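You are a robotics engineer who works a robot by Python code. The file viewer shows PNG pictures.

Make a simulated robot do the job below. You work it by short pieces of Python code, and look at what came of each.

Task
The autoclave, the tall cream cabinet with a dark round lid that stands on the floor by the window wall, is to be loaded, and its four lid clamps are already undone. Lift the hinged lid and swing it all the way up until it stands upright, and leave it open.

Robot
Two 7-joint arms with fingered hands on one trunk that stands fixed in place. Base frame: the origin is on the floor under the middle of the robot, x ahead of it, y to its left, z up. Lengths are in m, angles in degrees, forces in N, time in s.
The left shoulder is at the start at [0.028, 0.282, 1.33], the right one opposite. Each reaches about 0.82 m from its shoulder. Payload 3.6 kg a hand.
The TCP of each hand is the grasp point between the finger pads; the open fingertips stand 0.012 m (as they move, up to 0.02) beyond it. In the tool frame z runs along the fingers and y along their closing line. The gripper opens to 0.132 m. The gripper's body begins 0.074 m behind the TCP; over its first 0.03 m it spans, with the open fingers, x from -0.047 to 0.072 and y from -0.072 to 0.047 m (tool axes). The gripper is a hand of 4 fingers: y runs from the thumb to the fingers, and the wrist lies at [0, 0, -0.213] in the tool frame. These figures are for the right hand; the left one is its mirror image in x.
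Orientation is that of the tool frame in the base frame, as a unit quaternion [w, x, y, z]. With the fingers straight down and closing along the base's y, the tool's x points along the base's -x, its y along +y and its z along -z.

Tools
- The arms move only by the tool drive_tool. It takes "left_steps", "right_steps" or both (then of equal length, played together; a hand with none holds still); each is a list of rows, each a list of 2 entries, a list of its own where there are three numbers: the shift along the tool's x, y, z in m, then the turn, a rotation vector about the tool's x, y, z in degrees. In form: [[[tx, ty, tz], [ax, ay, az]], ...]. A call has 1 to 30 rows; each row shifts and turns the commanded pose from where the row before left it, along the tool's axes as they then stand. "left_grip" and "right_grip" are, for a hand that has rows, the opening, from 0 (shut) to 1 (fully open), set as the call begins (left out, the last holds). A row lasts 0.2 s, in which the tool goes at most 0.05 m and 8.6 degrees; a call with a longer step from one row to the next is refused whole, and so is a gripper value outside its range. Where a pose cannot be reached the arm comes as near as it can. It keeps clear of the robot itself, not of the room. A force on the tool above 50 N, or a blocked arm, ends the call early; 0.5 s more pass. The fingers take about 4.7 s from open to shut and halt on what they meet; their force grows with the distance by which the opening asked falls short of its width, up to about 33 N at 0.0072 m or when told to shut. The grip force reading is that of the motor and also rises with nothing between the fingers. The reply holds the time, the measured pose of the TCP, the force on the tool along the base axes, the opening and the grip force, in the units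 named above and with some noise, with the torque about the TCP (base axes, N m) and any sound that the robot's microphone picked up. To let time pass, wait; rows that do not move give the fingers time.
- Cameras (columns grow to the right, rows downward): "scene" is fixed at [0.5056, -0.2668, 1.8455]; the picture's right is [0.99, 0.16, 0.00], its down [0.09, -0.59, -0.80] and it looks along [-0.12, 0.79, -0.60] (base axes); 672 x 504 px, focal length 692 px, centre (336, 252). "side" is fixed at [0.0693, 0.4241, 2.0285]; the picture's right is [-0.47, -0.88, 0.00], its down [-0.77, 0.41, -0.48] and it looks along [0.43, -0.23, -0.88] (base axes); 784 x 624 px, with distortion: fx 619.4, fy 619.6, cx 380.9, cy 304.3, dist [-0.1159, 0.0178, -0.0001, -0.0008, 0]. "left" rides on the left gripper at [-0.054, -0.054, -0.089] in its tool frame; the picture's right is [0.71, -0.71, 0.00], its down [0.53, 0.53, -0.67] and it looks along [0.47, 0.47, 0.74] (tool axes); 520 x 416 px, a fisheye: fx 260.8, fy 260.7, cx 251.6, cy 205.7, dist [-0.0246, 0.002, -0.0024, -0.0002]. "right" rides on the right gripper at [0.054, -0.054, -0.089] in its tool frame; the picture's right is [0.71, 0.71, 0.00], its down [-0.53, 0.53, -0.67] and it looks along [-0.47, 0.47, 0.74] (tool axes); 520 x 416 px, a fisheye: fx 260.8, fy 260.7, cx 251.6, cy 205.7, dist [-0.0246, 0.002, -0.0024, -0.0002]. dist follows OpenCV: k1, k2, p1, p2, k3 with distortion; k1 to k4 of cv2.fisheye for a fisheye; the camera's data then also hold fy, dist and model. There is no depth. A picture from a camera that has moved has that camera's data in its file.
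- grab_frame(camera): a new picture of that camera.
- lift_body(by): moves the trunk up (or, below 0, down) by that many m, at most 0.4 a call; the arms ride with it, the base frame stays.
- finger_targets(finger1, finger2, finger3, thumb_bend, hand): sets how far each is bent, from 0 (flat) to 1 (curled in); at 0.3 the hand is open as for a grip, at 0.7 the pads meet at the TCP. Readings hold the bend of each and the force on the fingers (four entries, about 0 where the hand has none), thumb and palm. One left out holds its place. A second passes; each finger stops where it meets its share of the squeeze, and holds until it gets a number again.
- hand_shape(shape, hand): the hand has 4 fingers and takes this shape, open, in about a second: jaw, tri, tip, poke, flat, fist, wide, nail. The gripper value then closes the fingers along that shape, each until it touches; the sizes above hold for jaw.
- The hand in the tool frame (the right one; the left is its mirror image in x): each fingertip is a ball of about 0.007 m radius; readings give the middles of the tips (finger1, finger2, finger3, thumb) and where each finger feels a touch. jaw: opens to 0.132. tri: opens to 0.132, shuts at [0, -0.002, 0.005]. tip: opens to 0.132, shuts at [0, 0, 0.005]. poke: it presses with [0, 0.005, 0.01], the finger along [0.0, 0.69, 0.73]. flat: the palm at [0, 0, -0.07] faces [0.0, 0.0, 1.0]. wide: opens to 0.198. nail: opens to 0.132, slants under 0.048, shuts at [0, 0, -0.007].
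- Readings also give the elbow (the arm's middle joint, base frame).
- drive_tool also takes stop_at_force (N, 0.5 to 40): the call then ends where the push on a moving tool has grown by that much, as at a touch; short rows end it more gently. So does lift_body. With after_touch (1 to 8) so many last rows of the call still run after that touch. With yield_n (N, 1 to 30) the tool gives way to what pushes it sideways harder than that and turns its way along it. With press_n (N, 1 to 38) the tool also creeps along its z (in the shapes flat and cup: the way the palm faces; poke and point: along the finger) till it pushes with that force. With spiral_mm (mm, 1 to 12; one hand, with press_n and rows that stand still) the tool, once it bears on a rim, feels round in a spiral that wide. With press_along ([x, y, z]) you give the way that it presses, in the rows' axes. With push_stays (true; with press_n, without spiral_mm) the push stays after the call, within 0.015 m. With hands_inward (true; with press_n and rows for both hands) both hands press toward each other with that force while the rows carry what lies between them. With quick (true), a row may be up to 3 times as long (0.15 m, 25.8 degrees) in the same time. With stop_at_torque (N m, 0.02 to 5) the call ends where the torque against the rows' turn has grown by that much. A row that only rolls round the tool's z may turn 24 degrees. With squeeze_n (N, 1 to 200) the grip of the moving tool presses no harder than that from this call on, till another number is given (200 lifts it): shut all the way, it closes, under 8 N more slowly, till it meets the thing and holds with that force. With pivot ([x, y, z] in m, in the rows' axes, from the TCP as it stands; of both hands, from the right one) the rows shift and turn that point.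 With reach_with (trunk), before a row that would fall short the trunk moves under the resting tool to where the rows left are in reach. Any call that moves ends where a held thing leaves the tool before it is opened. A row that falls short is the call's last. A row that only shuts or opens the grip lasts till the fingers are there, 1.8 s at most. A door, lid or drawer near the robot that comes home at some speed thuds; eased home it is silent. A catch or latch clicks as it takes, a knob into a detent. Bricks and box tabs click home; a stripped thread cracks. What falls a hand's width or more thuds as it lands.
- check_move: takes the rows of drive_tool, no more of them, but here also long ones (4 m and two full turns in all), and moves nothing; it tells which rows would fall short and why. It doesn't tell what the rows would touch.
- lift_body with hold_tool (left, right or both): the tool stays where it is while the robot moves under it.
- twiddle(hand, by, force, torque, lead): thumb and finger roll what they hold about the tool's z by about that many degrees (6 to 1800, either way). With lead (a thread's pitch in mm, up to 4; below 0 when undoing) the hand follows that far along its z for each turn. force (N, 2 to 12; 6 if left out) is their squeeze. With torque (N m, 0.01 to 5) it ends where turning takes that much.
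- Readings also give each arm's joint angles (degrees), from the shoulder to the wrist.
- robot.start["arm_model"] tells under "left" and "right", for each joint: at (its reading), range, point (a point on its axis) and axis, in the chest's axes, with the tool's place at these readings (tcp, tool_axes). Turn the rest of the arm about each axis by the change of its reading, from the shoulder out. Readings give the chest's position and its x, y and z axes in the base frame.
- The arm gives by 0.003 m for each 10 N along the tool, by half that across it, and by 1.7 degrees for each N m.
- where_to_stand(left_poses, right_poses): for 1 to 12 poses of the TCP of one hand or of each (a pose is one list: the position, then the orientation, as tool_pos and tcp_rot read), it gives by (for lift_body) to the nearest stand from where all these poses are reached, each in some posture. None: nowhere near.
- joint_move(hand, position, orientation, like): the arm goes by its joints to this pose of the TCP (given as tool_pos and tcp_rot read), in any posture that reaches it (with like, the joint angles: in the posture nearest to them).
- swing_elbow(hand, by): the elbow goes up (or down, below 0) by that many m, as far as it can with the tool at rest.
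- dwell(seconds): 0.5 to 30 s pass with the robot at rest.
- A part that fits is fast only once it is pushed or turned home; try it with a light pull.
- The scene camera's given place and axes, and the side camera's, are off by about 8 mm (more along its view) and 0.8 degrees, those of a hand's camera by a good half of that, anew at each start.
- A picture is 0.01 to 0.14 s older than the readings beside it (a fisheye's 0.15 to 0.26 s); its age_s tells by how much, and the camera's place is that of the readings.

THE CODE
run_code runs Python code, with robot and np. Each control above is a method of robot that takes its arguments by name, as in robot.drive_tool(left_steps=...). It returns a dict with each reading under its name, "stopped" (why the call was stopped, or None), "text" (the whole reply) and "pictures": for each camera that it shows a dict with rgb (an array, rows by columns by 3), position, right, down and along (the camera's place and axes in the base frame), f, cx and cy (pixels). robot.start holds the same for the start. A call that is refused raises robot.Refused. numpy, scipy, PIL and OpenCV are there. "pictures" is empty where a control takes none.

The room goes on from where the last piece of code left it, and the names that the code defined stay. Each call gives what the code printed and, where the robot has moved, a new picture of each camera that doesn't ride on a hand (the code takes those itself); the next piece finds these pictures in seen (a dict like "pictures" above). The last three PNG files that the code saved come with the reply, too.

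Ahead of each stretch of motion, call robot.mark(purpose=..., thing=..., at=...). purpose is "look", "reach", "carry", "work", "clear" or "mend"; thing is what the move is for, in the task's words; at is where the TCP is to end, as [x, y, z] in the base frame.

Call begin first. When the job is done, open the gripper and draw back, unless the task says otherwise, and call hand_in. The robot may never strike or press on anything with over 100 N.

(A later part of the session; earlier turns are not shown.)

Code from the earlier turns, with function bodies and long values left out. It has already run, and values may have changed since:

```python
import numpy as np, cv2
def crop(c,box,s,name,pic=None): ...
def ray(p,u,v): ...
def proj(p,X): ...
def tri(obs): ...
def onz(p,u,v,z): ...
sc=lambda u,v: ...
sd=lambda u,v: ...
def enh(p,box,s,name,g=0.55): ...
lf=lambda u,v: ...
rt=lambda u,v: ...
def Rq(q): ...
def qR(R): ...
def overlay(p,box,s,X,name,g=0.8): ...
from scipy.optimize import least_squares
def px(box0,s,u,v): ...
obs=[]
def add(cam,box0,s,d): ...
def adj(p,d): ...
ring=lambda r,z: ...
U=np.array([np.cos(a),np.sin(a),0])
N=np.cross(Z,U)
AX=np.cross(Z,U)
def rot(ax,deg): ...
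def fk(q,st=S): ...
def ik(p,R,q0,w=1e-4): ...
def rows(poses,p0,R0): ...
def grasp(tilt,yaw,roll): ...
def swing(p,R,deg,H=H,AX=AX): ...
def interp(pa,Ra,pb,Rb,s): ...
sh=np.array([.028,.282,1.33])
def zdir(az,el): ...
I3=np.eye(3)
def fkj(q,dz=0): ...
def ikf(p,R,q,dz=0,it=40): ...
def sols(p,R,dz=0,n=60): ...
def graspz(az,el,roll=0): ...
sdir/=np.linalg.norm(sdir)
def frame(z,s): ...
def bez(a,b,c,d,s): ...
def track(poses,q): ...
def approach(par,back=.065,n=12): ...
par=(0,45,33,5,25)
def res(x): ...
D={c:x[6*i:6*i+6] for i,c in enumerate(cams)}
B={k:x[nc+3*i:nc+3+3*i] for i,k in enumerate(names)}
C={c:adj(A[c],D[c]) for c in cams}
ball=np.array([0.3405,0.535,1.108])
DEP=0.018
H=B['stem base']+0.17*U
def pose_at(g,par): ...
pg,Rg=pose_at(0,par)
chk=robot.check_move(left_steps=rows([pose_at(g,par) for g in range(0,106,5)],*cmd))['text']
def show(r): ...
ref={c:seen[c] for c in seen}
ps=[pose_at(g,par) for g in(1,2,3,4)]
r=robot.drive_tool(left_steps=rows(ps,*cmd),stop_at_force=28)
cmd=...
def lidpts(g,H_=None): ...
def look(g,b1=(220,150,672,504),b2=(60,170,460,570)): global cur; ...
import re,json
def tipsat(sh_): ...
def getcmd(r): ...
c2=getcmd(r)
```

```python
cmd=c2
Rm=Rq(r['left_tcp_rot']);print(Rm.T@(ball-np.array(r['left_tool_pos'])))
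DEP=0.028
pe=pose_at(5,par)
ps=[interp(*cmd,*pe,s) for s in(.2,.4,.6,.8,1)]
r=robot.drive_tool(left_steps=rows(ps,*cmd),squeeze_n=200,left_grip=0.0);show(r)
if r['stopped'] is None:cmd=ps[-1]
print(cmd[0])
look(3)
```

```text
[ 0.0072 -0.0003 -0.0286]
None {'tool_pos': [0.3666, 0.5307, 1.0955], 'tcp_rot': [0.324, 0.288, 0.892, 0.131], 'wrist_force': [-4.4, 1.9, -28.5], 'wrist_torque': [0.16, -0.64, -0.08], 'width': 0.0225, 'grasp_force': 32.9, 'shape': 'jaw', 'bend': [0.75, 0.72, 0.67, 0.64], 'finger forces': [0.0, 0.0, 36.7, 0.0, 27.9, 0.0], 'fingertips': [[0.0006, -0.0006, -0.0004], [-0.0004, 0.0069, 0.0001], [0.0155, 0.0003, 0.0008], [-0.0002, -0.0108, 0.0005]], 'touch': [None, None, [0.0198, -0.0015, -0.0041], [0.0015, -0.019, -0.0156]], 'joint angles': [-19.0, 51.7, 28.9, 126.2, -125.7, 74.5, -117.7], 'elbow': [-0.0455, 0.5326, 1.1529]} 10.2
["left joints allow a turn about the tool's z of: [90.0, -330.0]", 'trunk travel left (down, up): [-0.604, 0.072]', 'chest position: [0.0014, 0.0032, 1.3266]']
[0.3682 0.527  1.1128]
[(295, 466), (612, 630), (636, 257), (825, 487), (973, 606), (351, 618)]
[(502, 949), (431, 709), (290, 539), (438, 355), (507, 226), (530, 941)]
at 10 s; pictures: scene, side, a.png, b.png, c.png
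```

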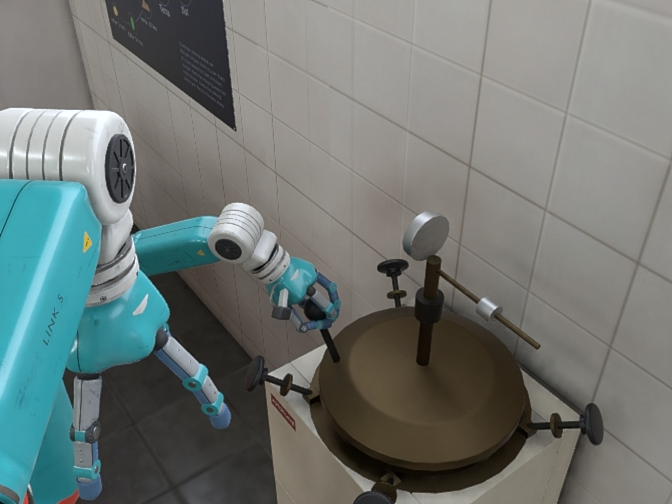

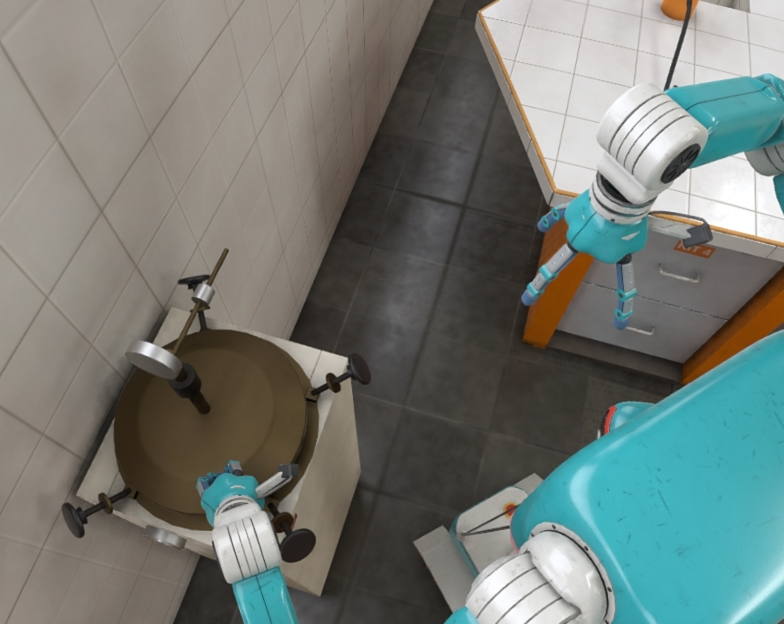

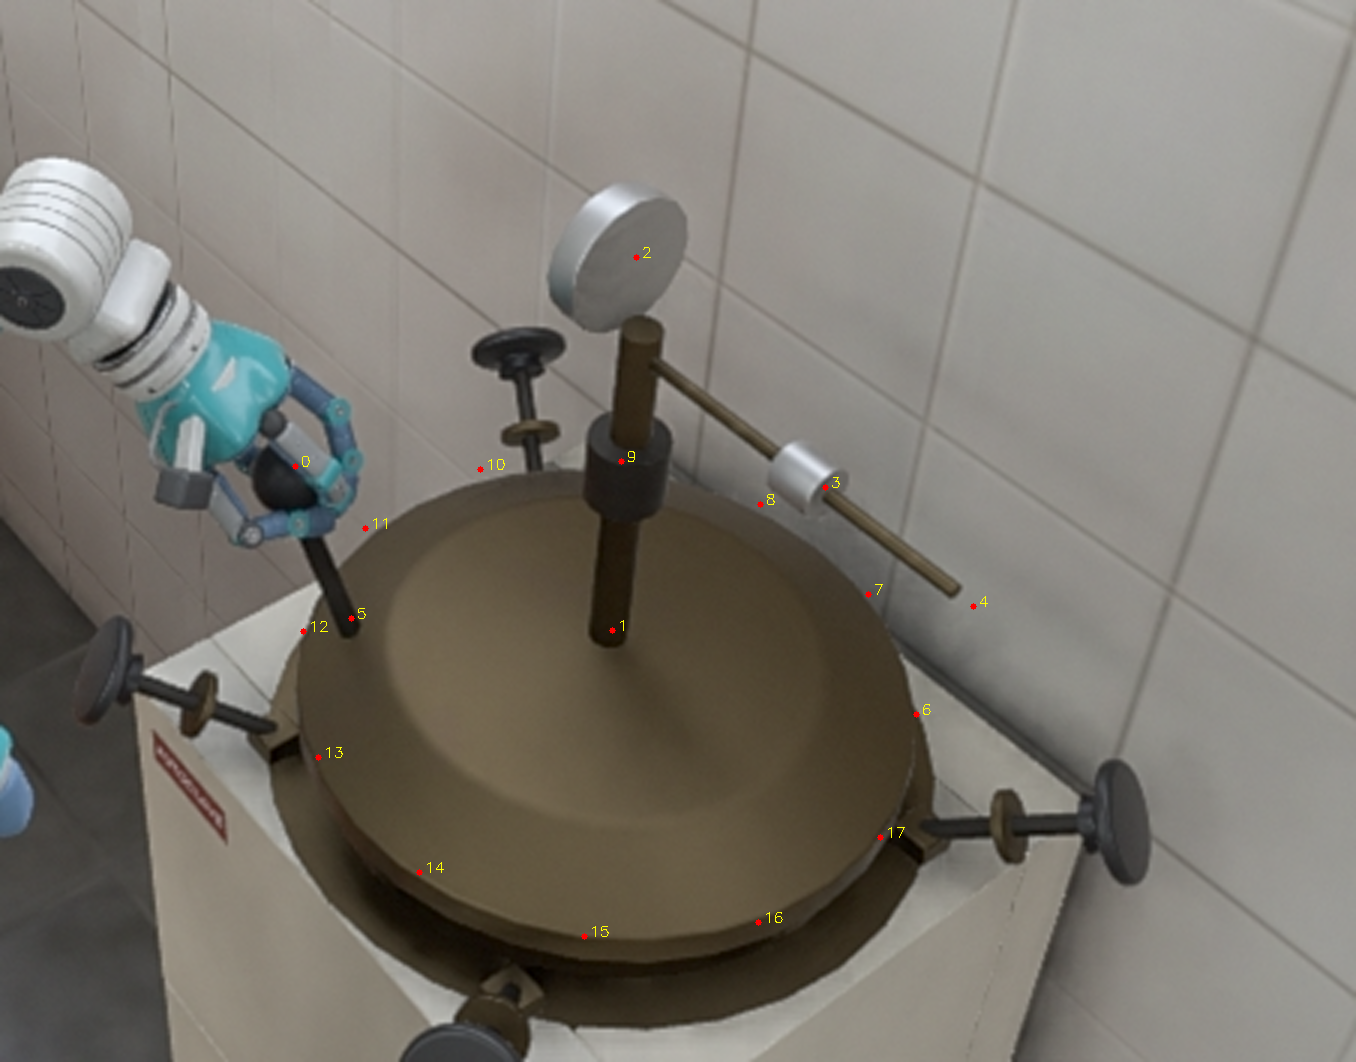

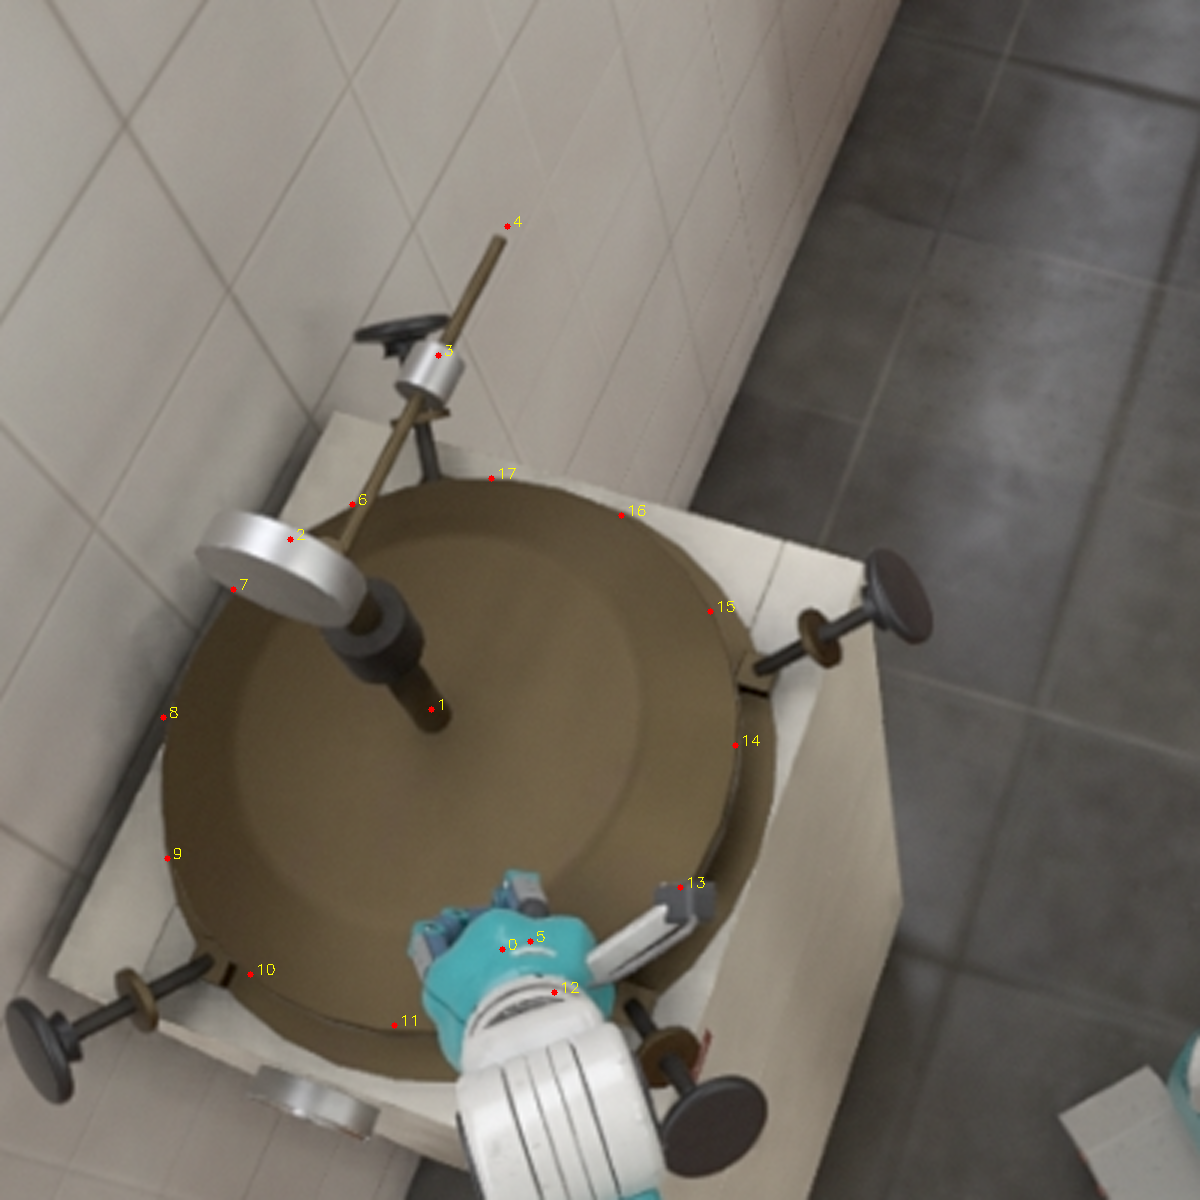

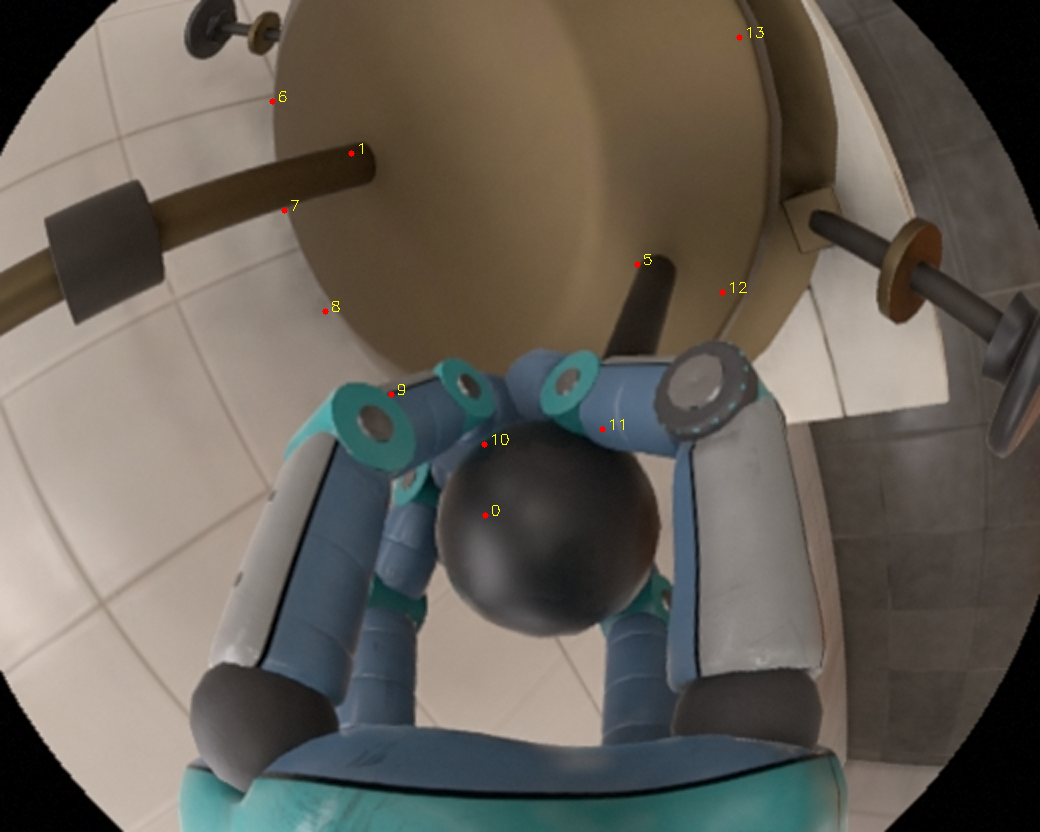

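```python
def pose2(g,lead):  # lid at g, position leading by the arm's sag
    p,R=pose_at(g,par);return swing(p,R,lead,H)[0],rot(AX,min(lead,4))@R
chk=robot.check_move(left_steps=rows([pose2(g,4*max(0,np.cos(np.radians(g*1.15)))) for g in range(3,100,4)],*cmd))['text'];print(chk)
if chk.startswith('every row'):
    gs=[2,3.3,4.8,6.5,8.5,10.7,13,15.5,18,20.5,23,25]
    ps=[pose2(g,4-g/50) for g in gs]
    r=robot.drive_tool(left_steps=rows(ps,*cmd));show(r)
    if r['stopped'] is None:cmd=ps[-1]
    print(cmd[0])
    look(25)
```

```text
every row is in reach
left fingertips at the last pose, as now bent (base frame): [[0.696, 0.212, 1.243], [0.701, 0.21, 1.249], [0.69, 0.223, 1.253], [0.691, 0.216, 1.236]]
None {'tool_pos': [0.4193, 0.4767, 1.2066], 'tcp_rot': [0.153, 0.352, 0.897, 0.22], 'wrist_force': [-8.5, 9.3, -29.3], 'wrist_torque': [0.18, -0.54, -0.21], 'width': 0.0216, 'grasp_force': 33.0, 'shape': 'jaw', 'bend': [0.75, 0.72, 0.67, 0.64], 'finger forces': [0.0, 0.1, 34.4, 0.0, 28.8, 0.0], 'fingertips': [[0.0016, 0.0002, -0.0006], [-0.0004, 0.0069, 0.0001], [0.0155, 0.0003, 0.0008], [-0.0002, -0.0108, 0.0005]], 'touch': [None, None, [0.0201, -0.0021, -0.0033], [0.0022, -0.0186, -0.0151]], 'joint angles': [24.1, 80.7, -5.8, 124.5, -117.0, 100.0, -95.9], 'elbow': [0.1157, 0.584, 1.2994]} 13.0
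["left joints allow a turn about the tool's z of: [80.0, -270.0]", 'trunk travel left (down, up): [-0.604, 0.072]', 'chest position: [0.0016, 0.004, 1.3265]']
[0.4236 0.4708 1.211 ]
[(385, 401), (664, 591), (849, 319), (998, 621), (1132, 795), (392, 528)]
[(523, 737), (431, 617), (387, 258), (519, 202), (586, 133), (518, 829)]
at 13 s; pictures: scene, side, a.png, b.png, c.png
```

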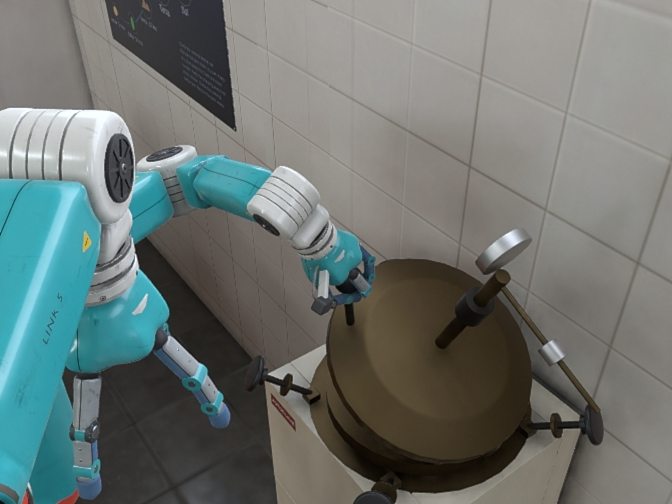

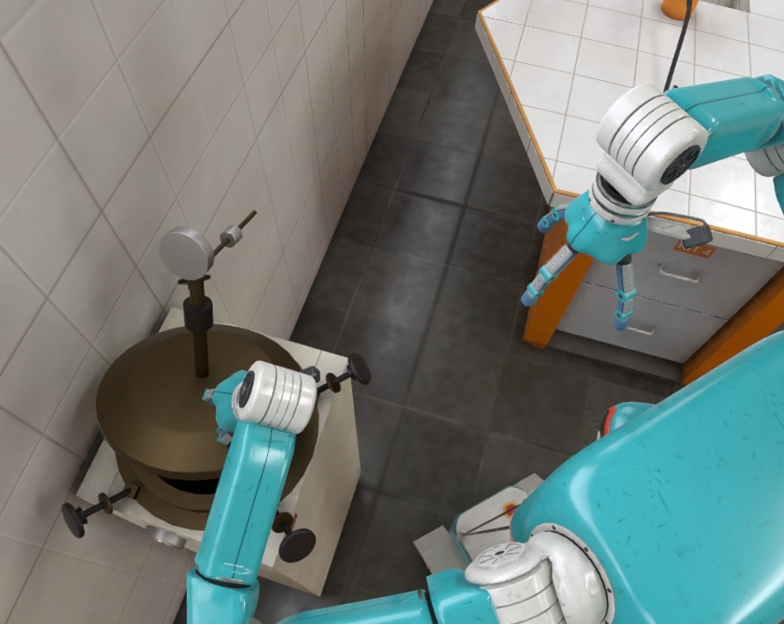

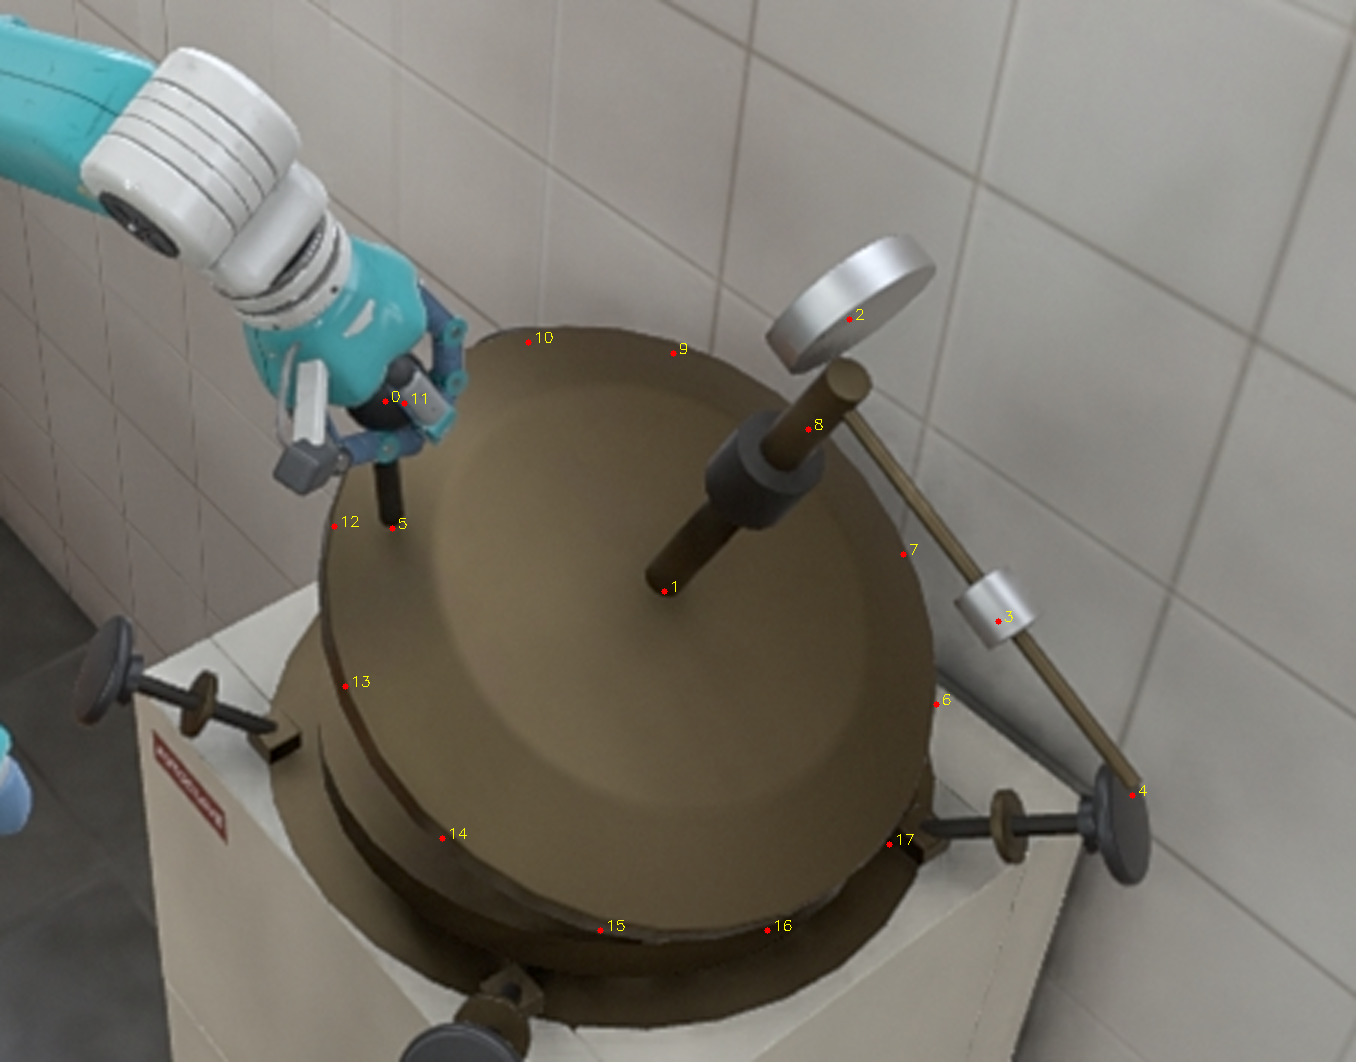

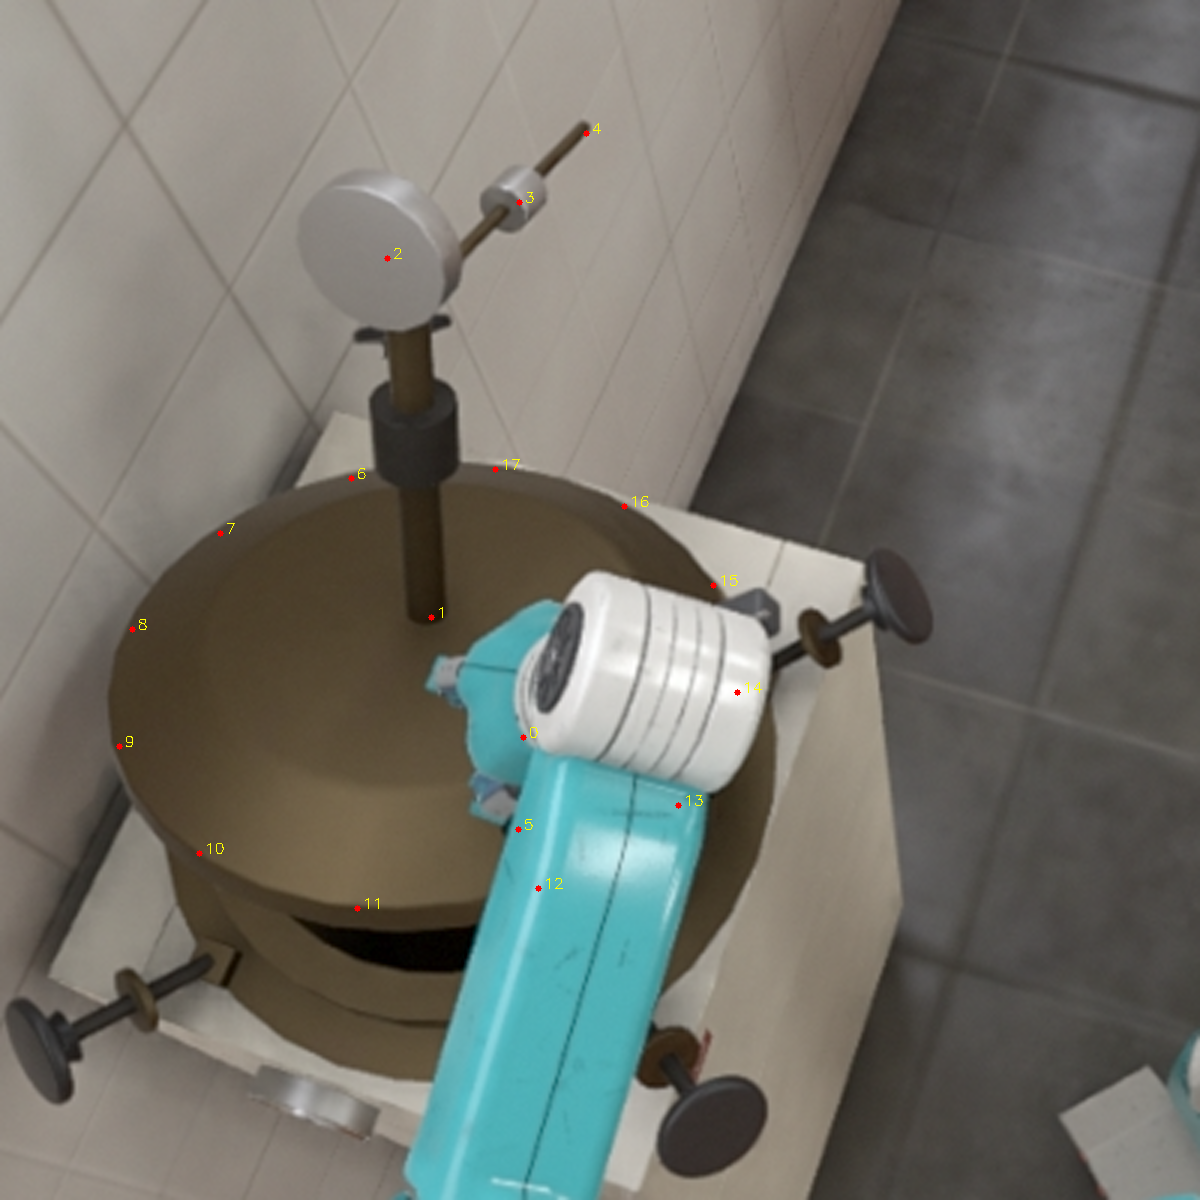

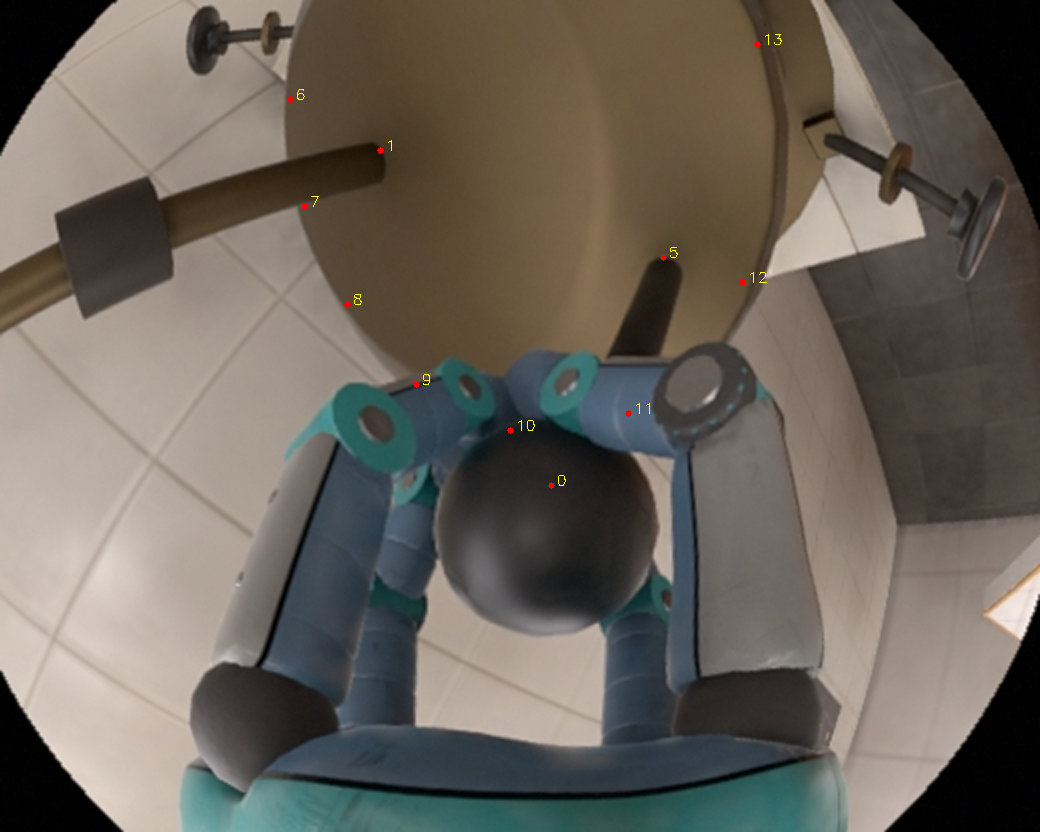

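```python
lobs=[]
def addl(i,cam,box0,d,s=3):
    for k,(u,v) in d.items(): lobs.append((i,cam,k,np.array(px(box0,s,u,v))))
addl(0,'scene',(220,150),{'gauge':(851,304),'weight':(997,608),'rod end':(1136,785),'stem base':(663,579),'stalk':(391,517)})
addl(0,'side',(60,170),{'gauge':(379,250),'weight':(514,198),'rod end':(585,126),'stem base':(426,611)})
bias={(c,k):uv-proj(C[c],B[k])[0] for c,k,uv in obs if isinstance(k,str)}
def fith(g0):
    def f(x):
        Hh=B['stem base']+x[0]*U;Hh[2]=x[1]
        return np.concatenate([proj(C[c],Hh+rot(AX,x[2+i])@(B[k]-Hh))[0]+bias.get((c,k),0)-uv for i,c,k,uv in lobs])
    s=least_squares(f,np.r_[.17,.972,g0]);print(s.x,np.abs(s.fun).max())
    Hh=B['stem base']+s.x[0]*U;Hh[2]=s.x[1];return Hh,s.x[2:]
Hn,gg=fith([25])
F=np.array(r['left_wrist_force']);bn=swing(ball,I3,gg[0],Hn)[0];rad=bn-Hn;rad-=N*(rad@N);print(np.linalg.norm(rad));rad/=np.linalg.norm(rad)
print('F rad,tan,n',F@rad,F@np.cross(AX,rad),F@N)
print('ball in tool',Rq(r['left_tcp_rot']).T@(bn-np.array(r['left_tool_pos'])),'in cmd',cmd[1].T@(bn-cmd[0]))
c2=getcmd(r);print(c2[0],cmd[0],qR(c2[1]),qR(cmd[1]))
```

```text
[ 0.1849  0.9785 25.1438] 1.3989925024349077
0.3410988284398997
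F rad,tan,n -13.071548643859646 -29.088422461490776 0.4778020019315409
ball in tool [ 0.0092 -0.0006 -0.0287] in cmd [ 0.0169 -0.0014 -0.0252]
[0.4236 0.4709 1.2108] [0.4236 0.4708 1.211 ] [0.15288421770602537, 0.3512090513289391, 0.8977384070244012, 0.21758761636254398] [0.153256800462541, 0.351075234736009, 0.897724311874297, 0.21759961520384336]
at 13 s; pictures: scene, side
```

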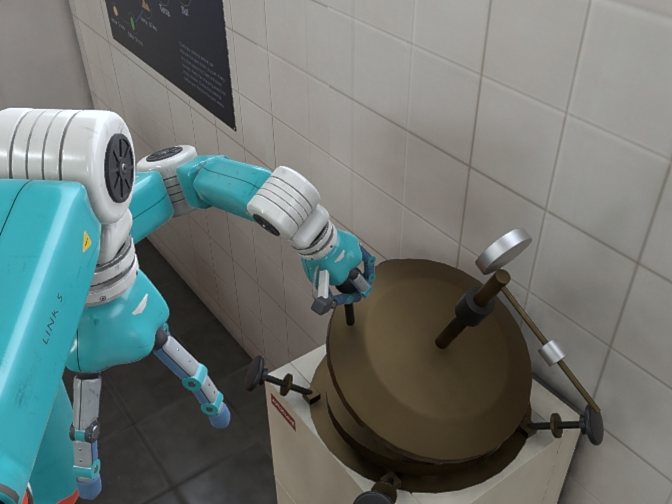

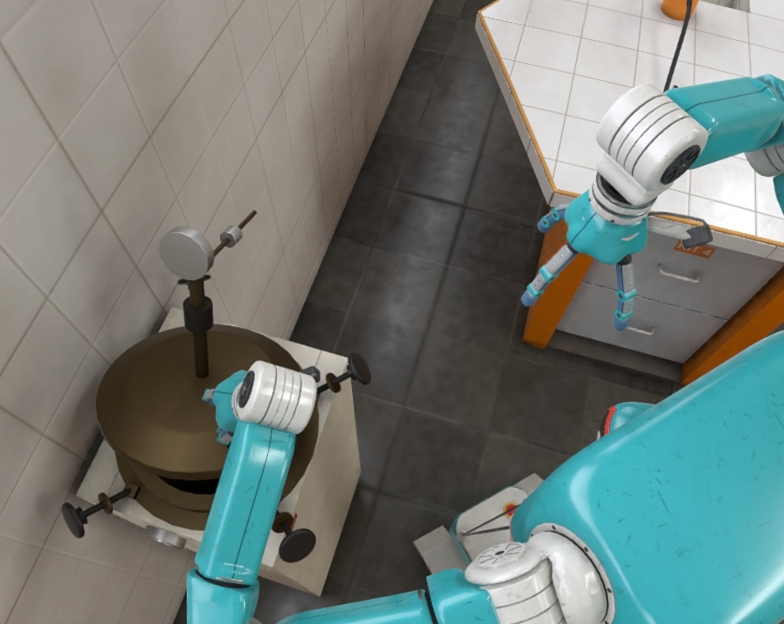

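```python
H=Hn;g1=gg[0]
bt=np.array([0.009,-0.0006,-0.028])
Rl0=rot(AX,-g1)@cmd[1]                       # hand in the lid's frame now
off0=rot(AX,-g1)@(cmd[0]+cmd[1]@bt-bn)       # sag offset in the lid's frame
print(off0@U,off0@N,off0[2])
def pose3(g,az1=33,el1=5,pw=1.4,k=None):
    Rl1=frame(zdir(az1,el1),sdir)
    s=np.clip((g-g1)/(95-g1),0,2)**pw
    R=interp(ball,Rl0,ball,Rl1,s)[1]
    k=np.clip(1-(g-g1)/90,0,1) if k is None else k
    return swing(ball-R@bt+off0*k,R,g,H)
for az1,el1,pw in [(33,5,1.4),(33,0,1.4),(25,0,1.3),(20,0,1.2),(33,0,1.2),(25,-5,1.4)]:
    ps=[pose3(g,az1,el1,pw) for g in range(30,106,5)]
    print(az1,el1,pw,np.round([np.linalg.norm(p-.213*R[:,2]-sh) for p,R in ps],3))
    print(robot.check_move(left_steps=rows(ps,*cmd))['text'].split('\n')[0])
    t0=np.cross(AX,ball-H);t0/=np.linalg.norm(t0)
    print('load dir in tool',[(-(pose3(g,az1,el1,pw)[1].T@rot(AX,g)@t0)).round(2) for g in(25,55,75,90)])
```

```text
0.005212865616118425 -0.0006410411578973555 0.00661368421908377
33 5 1.4 [0.351 0.367 0.384 0.403 0.422 0.442 0.461 0.481 0.5   0.519 0.536 0.553
 0.568 0.583 0.596 0.608]
every row is in reach
load dir in tool [array([ 0.81, -0.28,  0.51]), array([ 0.89, -0.29,  0.35]), array([ 0.95, -0.26,  0.19]), array([ 0.98, -0.19,  0.05])]
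33 0 1.4 [0.351 0.366 0.383 0.4   0.418 0.437 0.455 0.474 0.491 0.509 0.525 0.54
 0.554 0.567 0.579 0.59 ]
every row is in reach
load dir in tool [array([ 0.81, -0.28,  0.51]), array([ 0.89, -0.31,  0.33]), array([ 0.95, -0.27,  0.13]), array([ 0.98, -0.19, -0.02])]
25 0 1.3 [0.35  0.364 0.38  0.397 0.415 0.434 0.452 0.471 0.49  0.507 0.525 0.541
 0.557 0.572 0.585 0.598]
every row is in reach
load dir in tool [array([ 0.81, -0.28,  0.51]), array([ 0.9 , -0.32,  0.3 ]), array([ 0.95, -0.29,  0.1 ]), array([ 0.97, -0.23, -0.07])]
20 0 1.2 [0.349 0.362 0.377 0.394 0.412 0.43  0.449 0.468 0.487 0.506 0.524 0.542
 0.559 0.575 0.591 0.605]
every row is in reach
load dir in tool [array([ 0.81, -0.28,  0.51]), array([ 0.91, -0.32,  0.27]), array([ 0.95, -0.31,  0.06]), array([ 0.96, -0.26, -0.1 ])]
33 0 1.2 [0.348 0.361 0.376 0.392 0.409 0.428 0.446 0.465 0.484 0.502 0.519 0.536
 0.552 0.567 0.582 0.595]
every row is in reach
load dir in tool [array([ 0.81, -0.28,  0.51]), array([ 0.91, -0.3 ,  0.29]), array([ 0.96, -0.26,  0.11]), array([ 0.98, -0.19, -0.03])]
25 -5 1.4 [0.351 0.366 0.382 0.398 0.416 0.433 0.451 0.468 0.485 0.501 0.516 0.531
 0.544 0.557 0.568 0.579]
every row is in reach
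load dir in tool [array([ 0.81, -0.28,  0.51]), array([ 0.9 , -0.32,  0.3 ]), array([ 0.95, -0.3 ,  0.06]), array([ 0.96, -0.23, -0.14])]
at 13 s; pictures: scene, side
```

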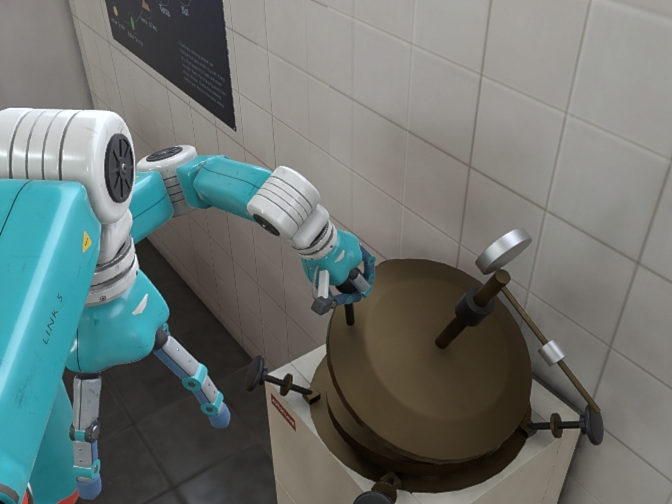

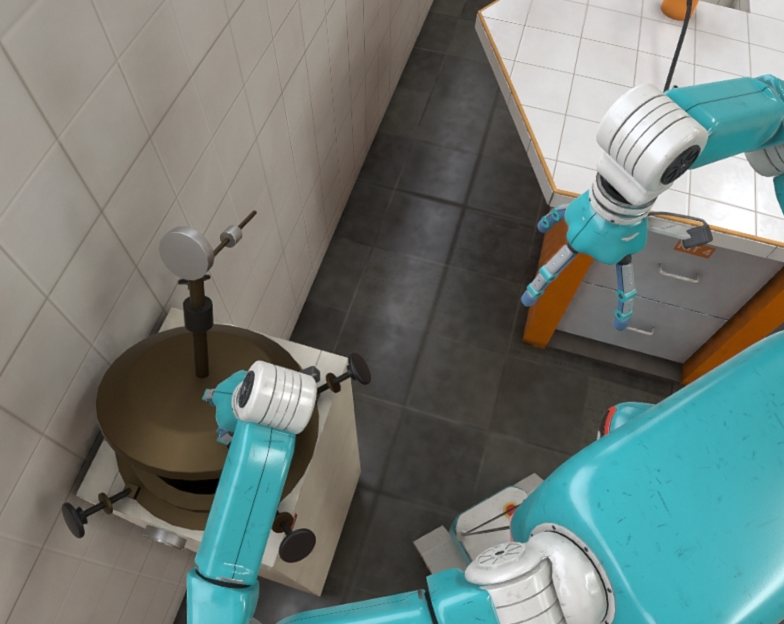

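```python
KW=dict(az1=33,el1=3,pw=1.5)
def state(r,g):
    F=np.array(r['left_wrist_force']);b=swing(ball,I3,g,H)[0];rad=b-H;rad-=N*(rad@N);rad/=np.linalg.norm(rad)
    print('F rad,tan,n',F@rad,F@np.cross(AX,rad),F@N,'ball in tool',Rq(r['left_tcp_rot']).T@(b-np.array(r['left_tool_pos'])))
gs=[26.5,28.5,31,34,37,40,43,46,49,52,54.5,56.5,58]
chk=robot.check_move(left_steps=rows([pose3(g,**KW) for g in gs+list(range(62,103,4))],*cmd))['text'];print(chk)
if chk.startswith('every row'):
    ps=[pose3(g,**KW) for g in gs]
    r=robot.drive_tool(left_steps=rows(ps,*cmd));show(r)
    if r['stopped'] is None:cmd=ps[-1]
    print(cmd[0]);state(r,58)
    look(58)
```

```text
every row is in reach
left fingertips at the last pose, as now bent (base frame): [[0.722, 0.186, 1.251], [0.726, 0.183, 1.256], [0.716, 0.196, 1.261], [0.717, 0.19, 1.243]]
None {'tool_pos': [0.5376, 0.3668, 1.2891], 'tcp_rot': [0.015, 0.389, 0.825, 0.41], 'wrist_force': [-14.7, 8.3, -29.1], 'wrist_torque': [0.03, -0.47, -0.14], 'width': 0.0198, 'grasp_force': 33.1, 'shape': 'jaw', 'bend': [0.75, 0.72, 0.71, 0.65], 'finger forces': [0.0, 0.1, 25.1, 0.0, 15.1, 0.0], 'fingertips': [[-0.0003, 0.0002, -0.0004], [-0.0004, 0.0069, 0.0001], [0.011, -0.0005, 0.0007], [-0.0004, -0.0074, -0.0011]], 'touch': [None, None, [0.014, 0.0001, -0.0057], [0.0007, -0.0168, -0.016]], 'joint angles': [93.1, 59.9, -76.7, 99.1, -120.3, 113.1, -91.5], 'elbow': [0.2875, 0.4535, 1.4211]} 16.0
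["left joints allow a turn about the tool's z of: [80.0, -260.0]", 'trunk travel left (down, up): [-0.604, 0.072]', 'chest position: [0.0012, 0.0031, 1.3261]']
[0.5417 0.36   1.2936]
F rad,tan,n -25.95175351135281 -20.899210036922483 -4.6389125362078 ball in tool [ 0.0084  0.002  -0.0328]
[(646, 450), (803, 593), (1249, 623), (1233, 915), (1283, 1099), (550, 479)]
[(634, 322), (466, 424), (566, -36), (630, 80), (672, 101), (563, 530)]
at 16 s; pictures: scene, side, a.png, b.png, c.png
```

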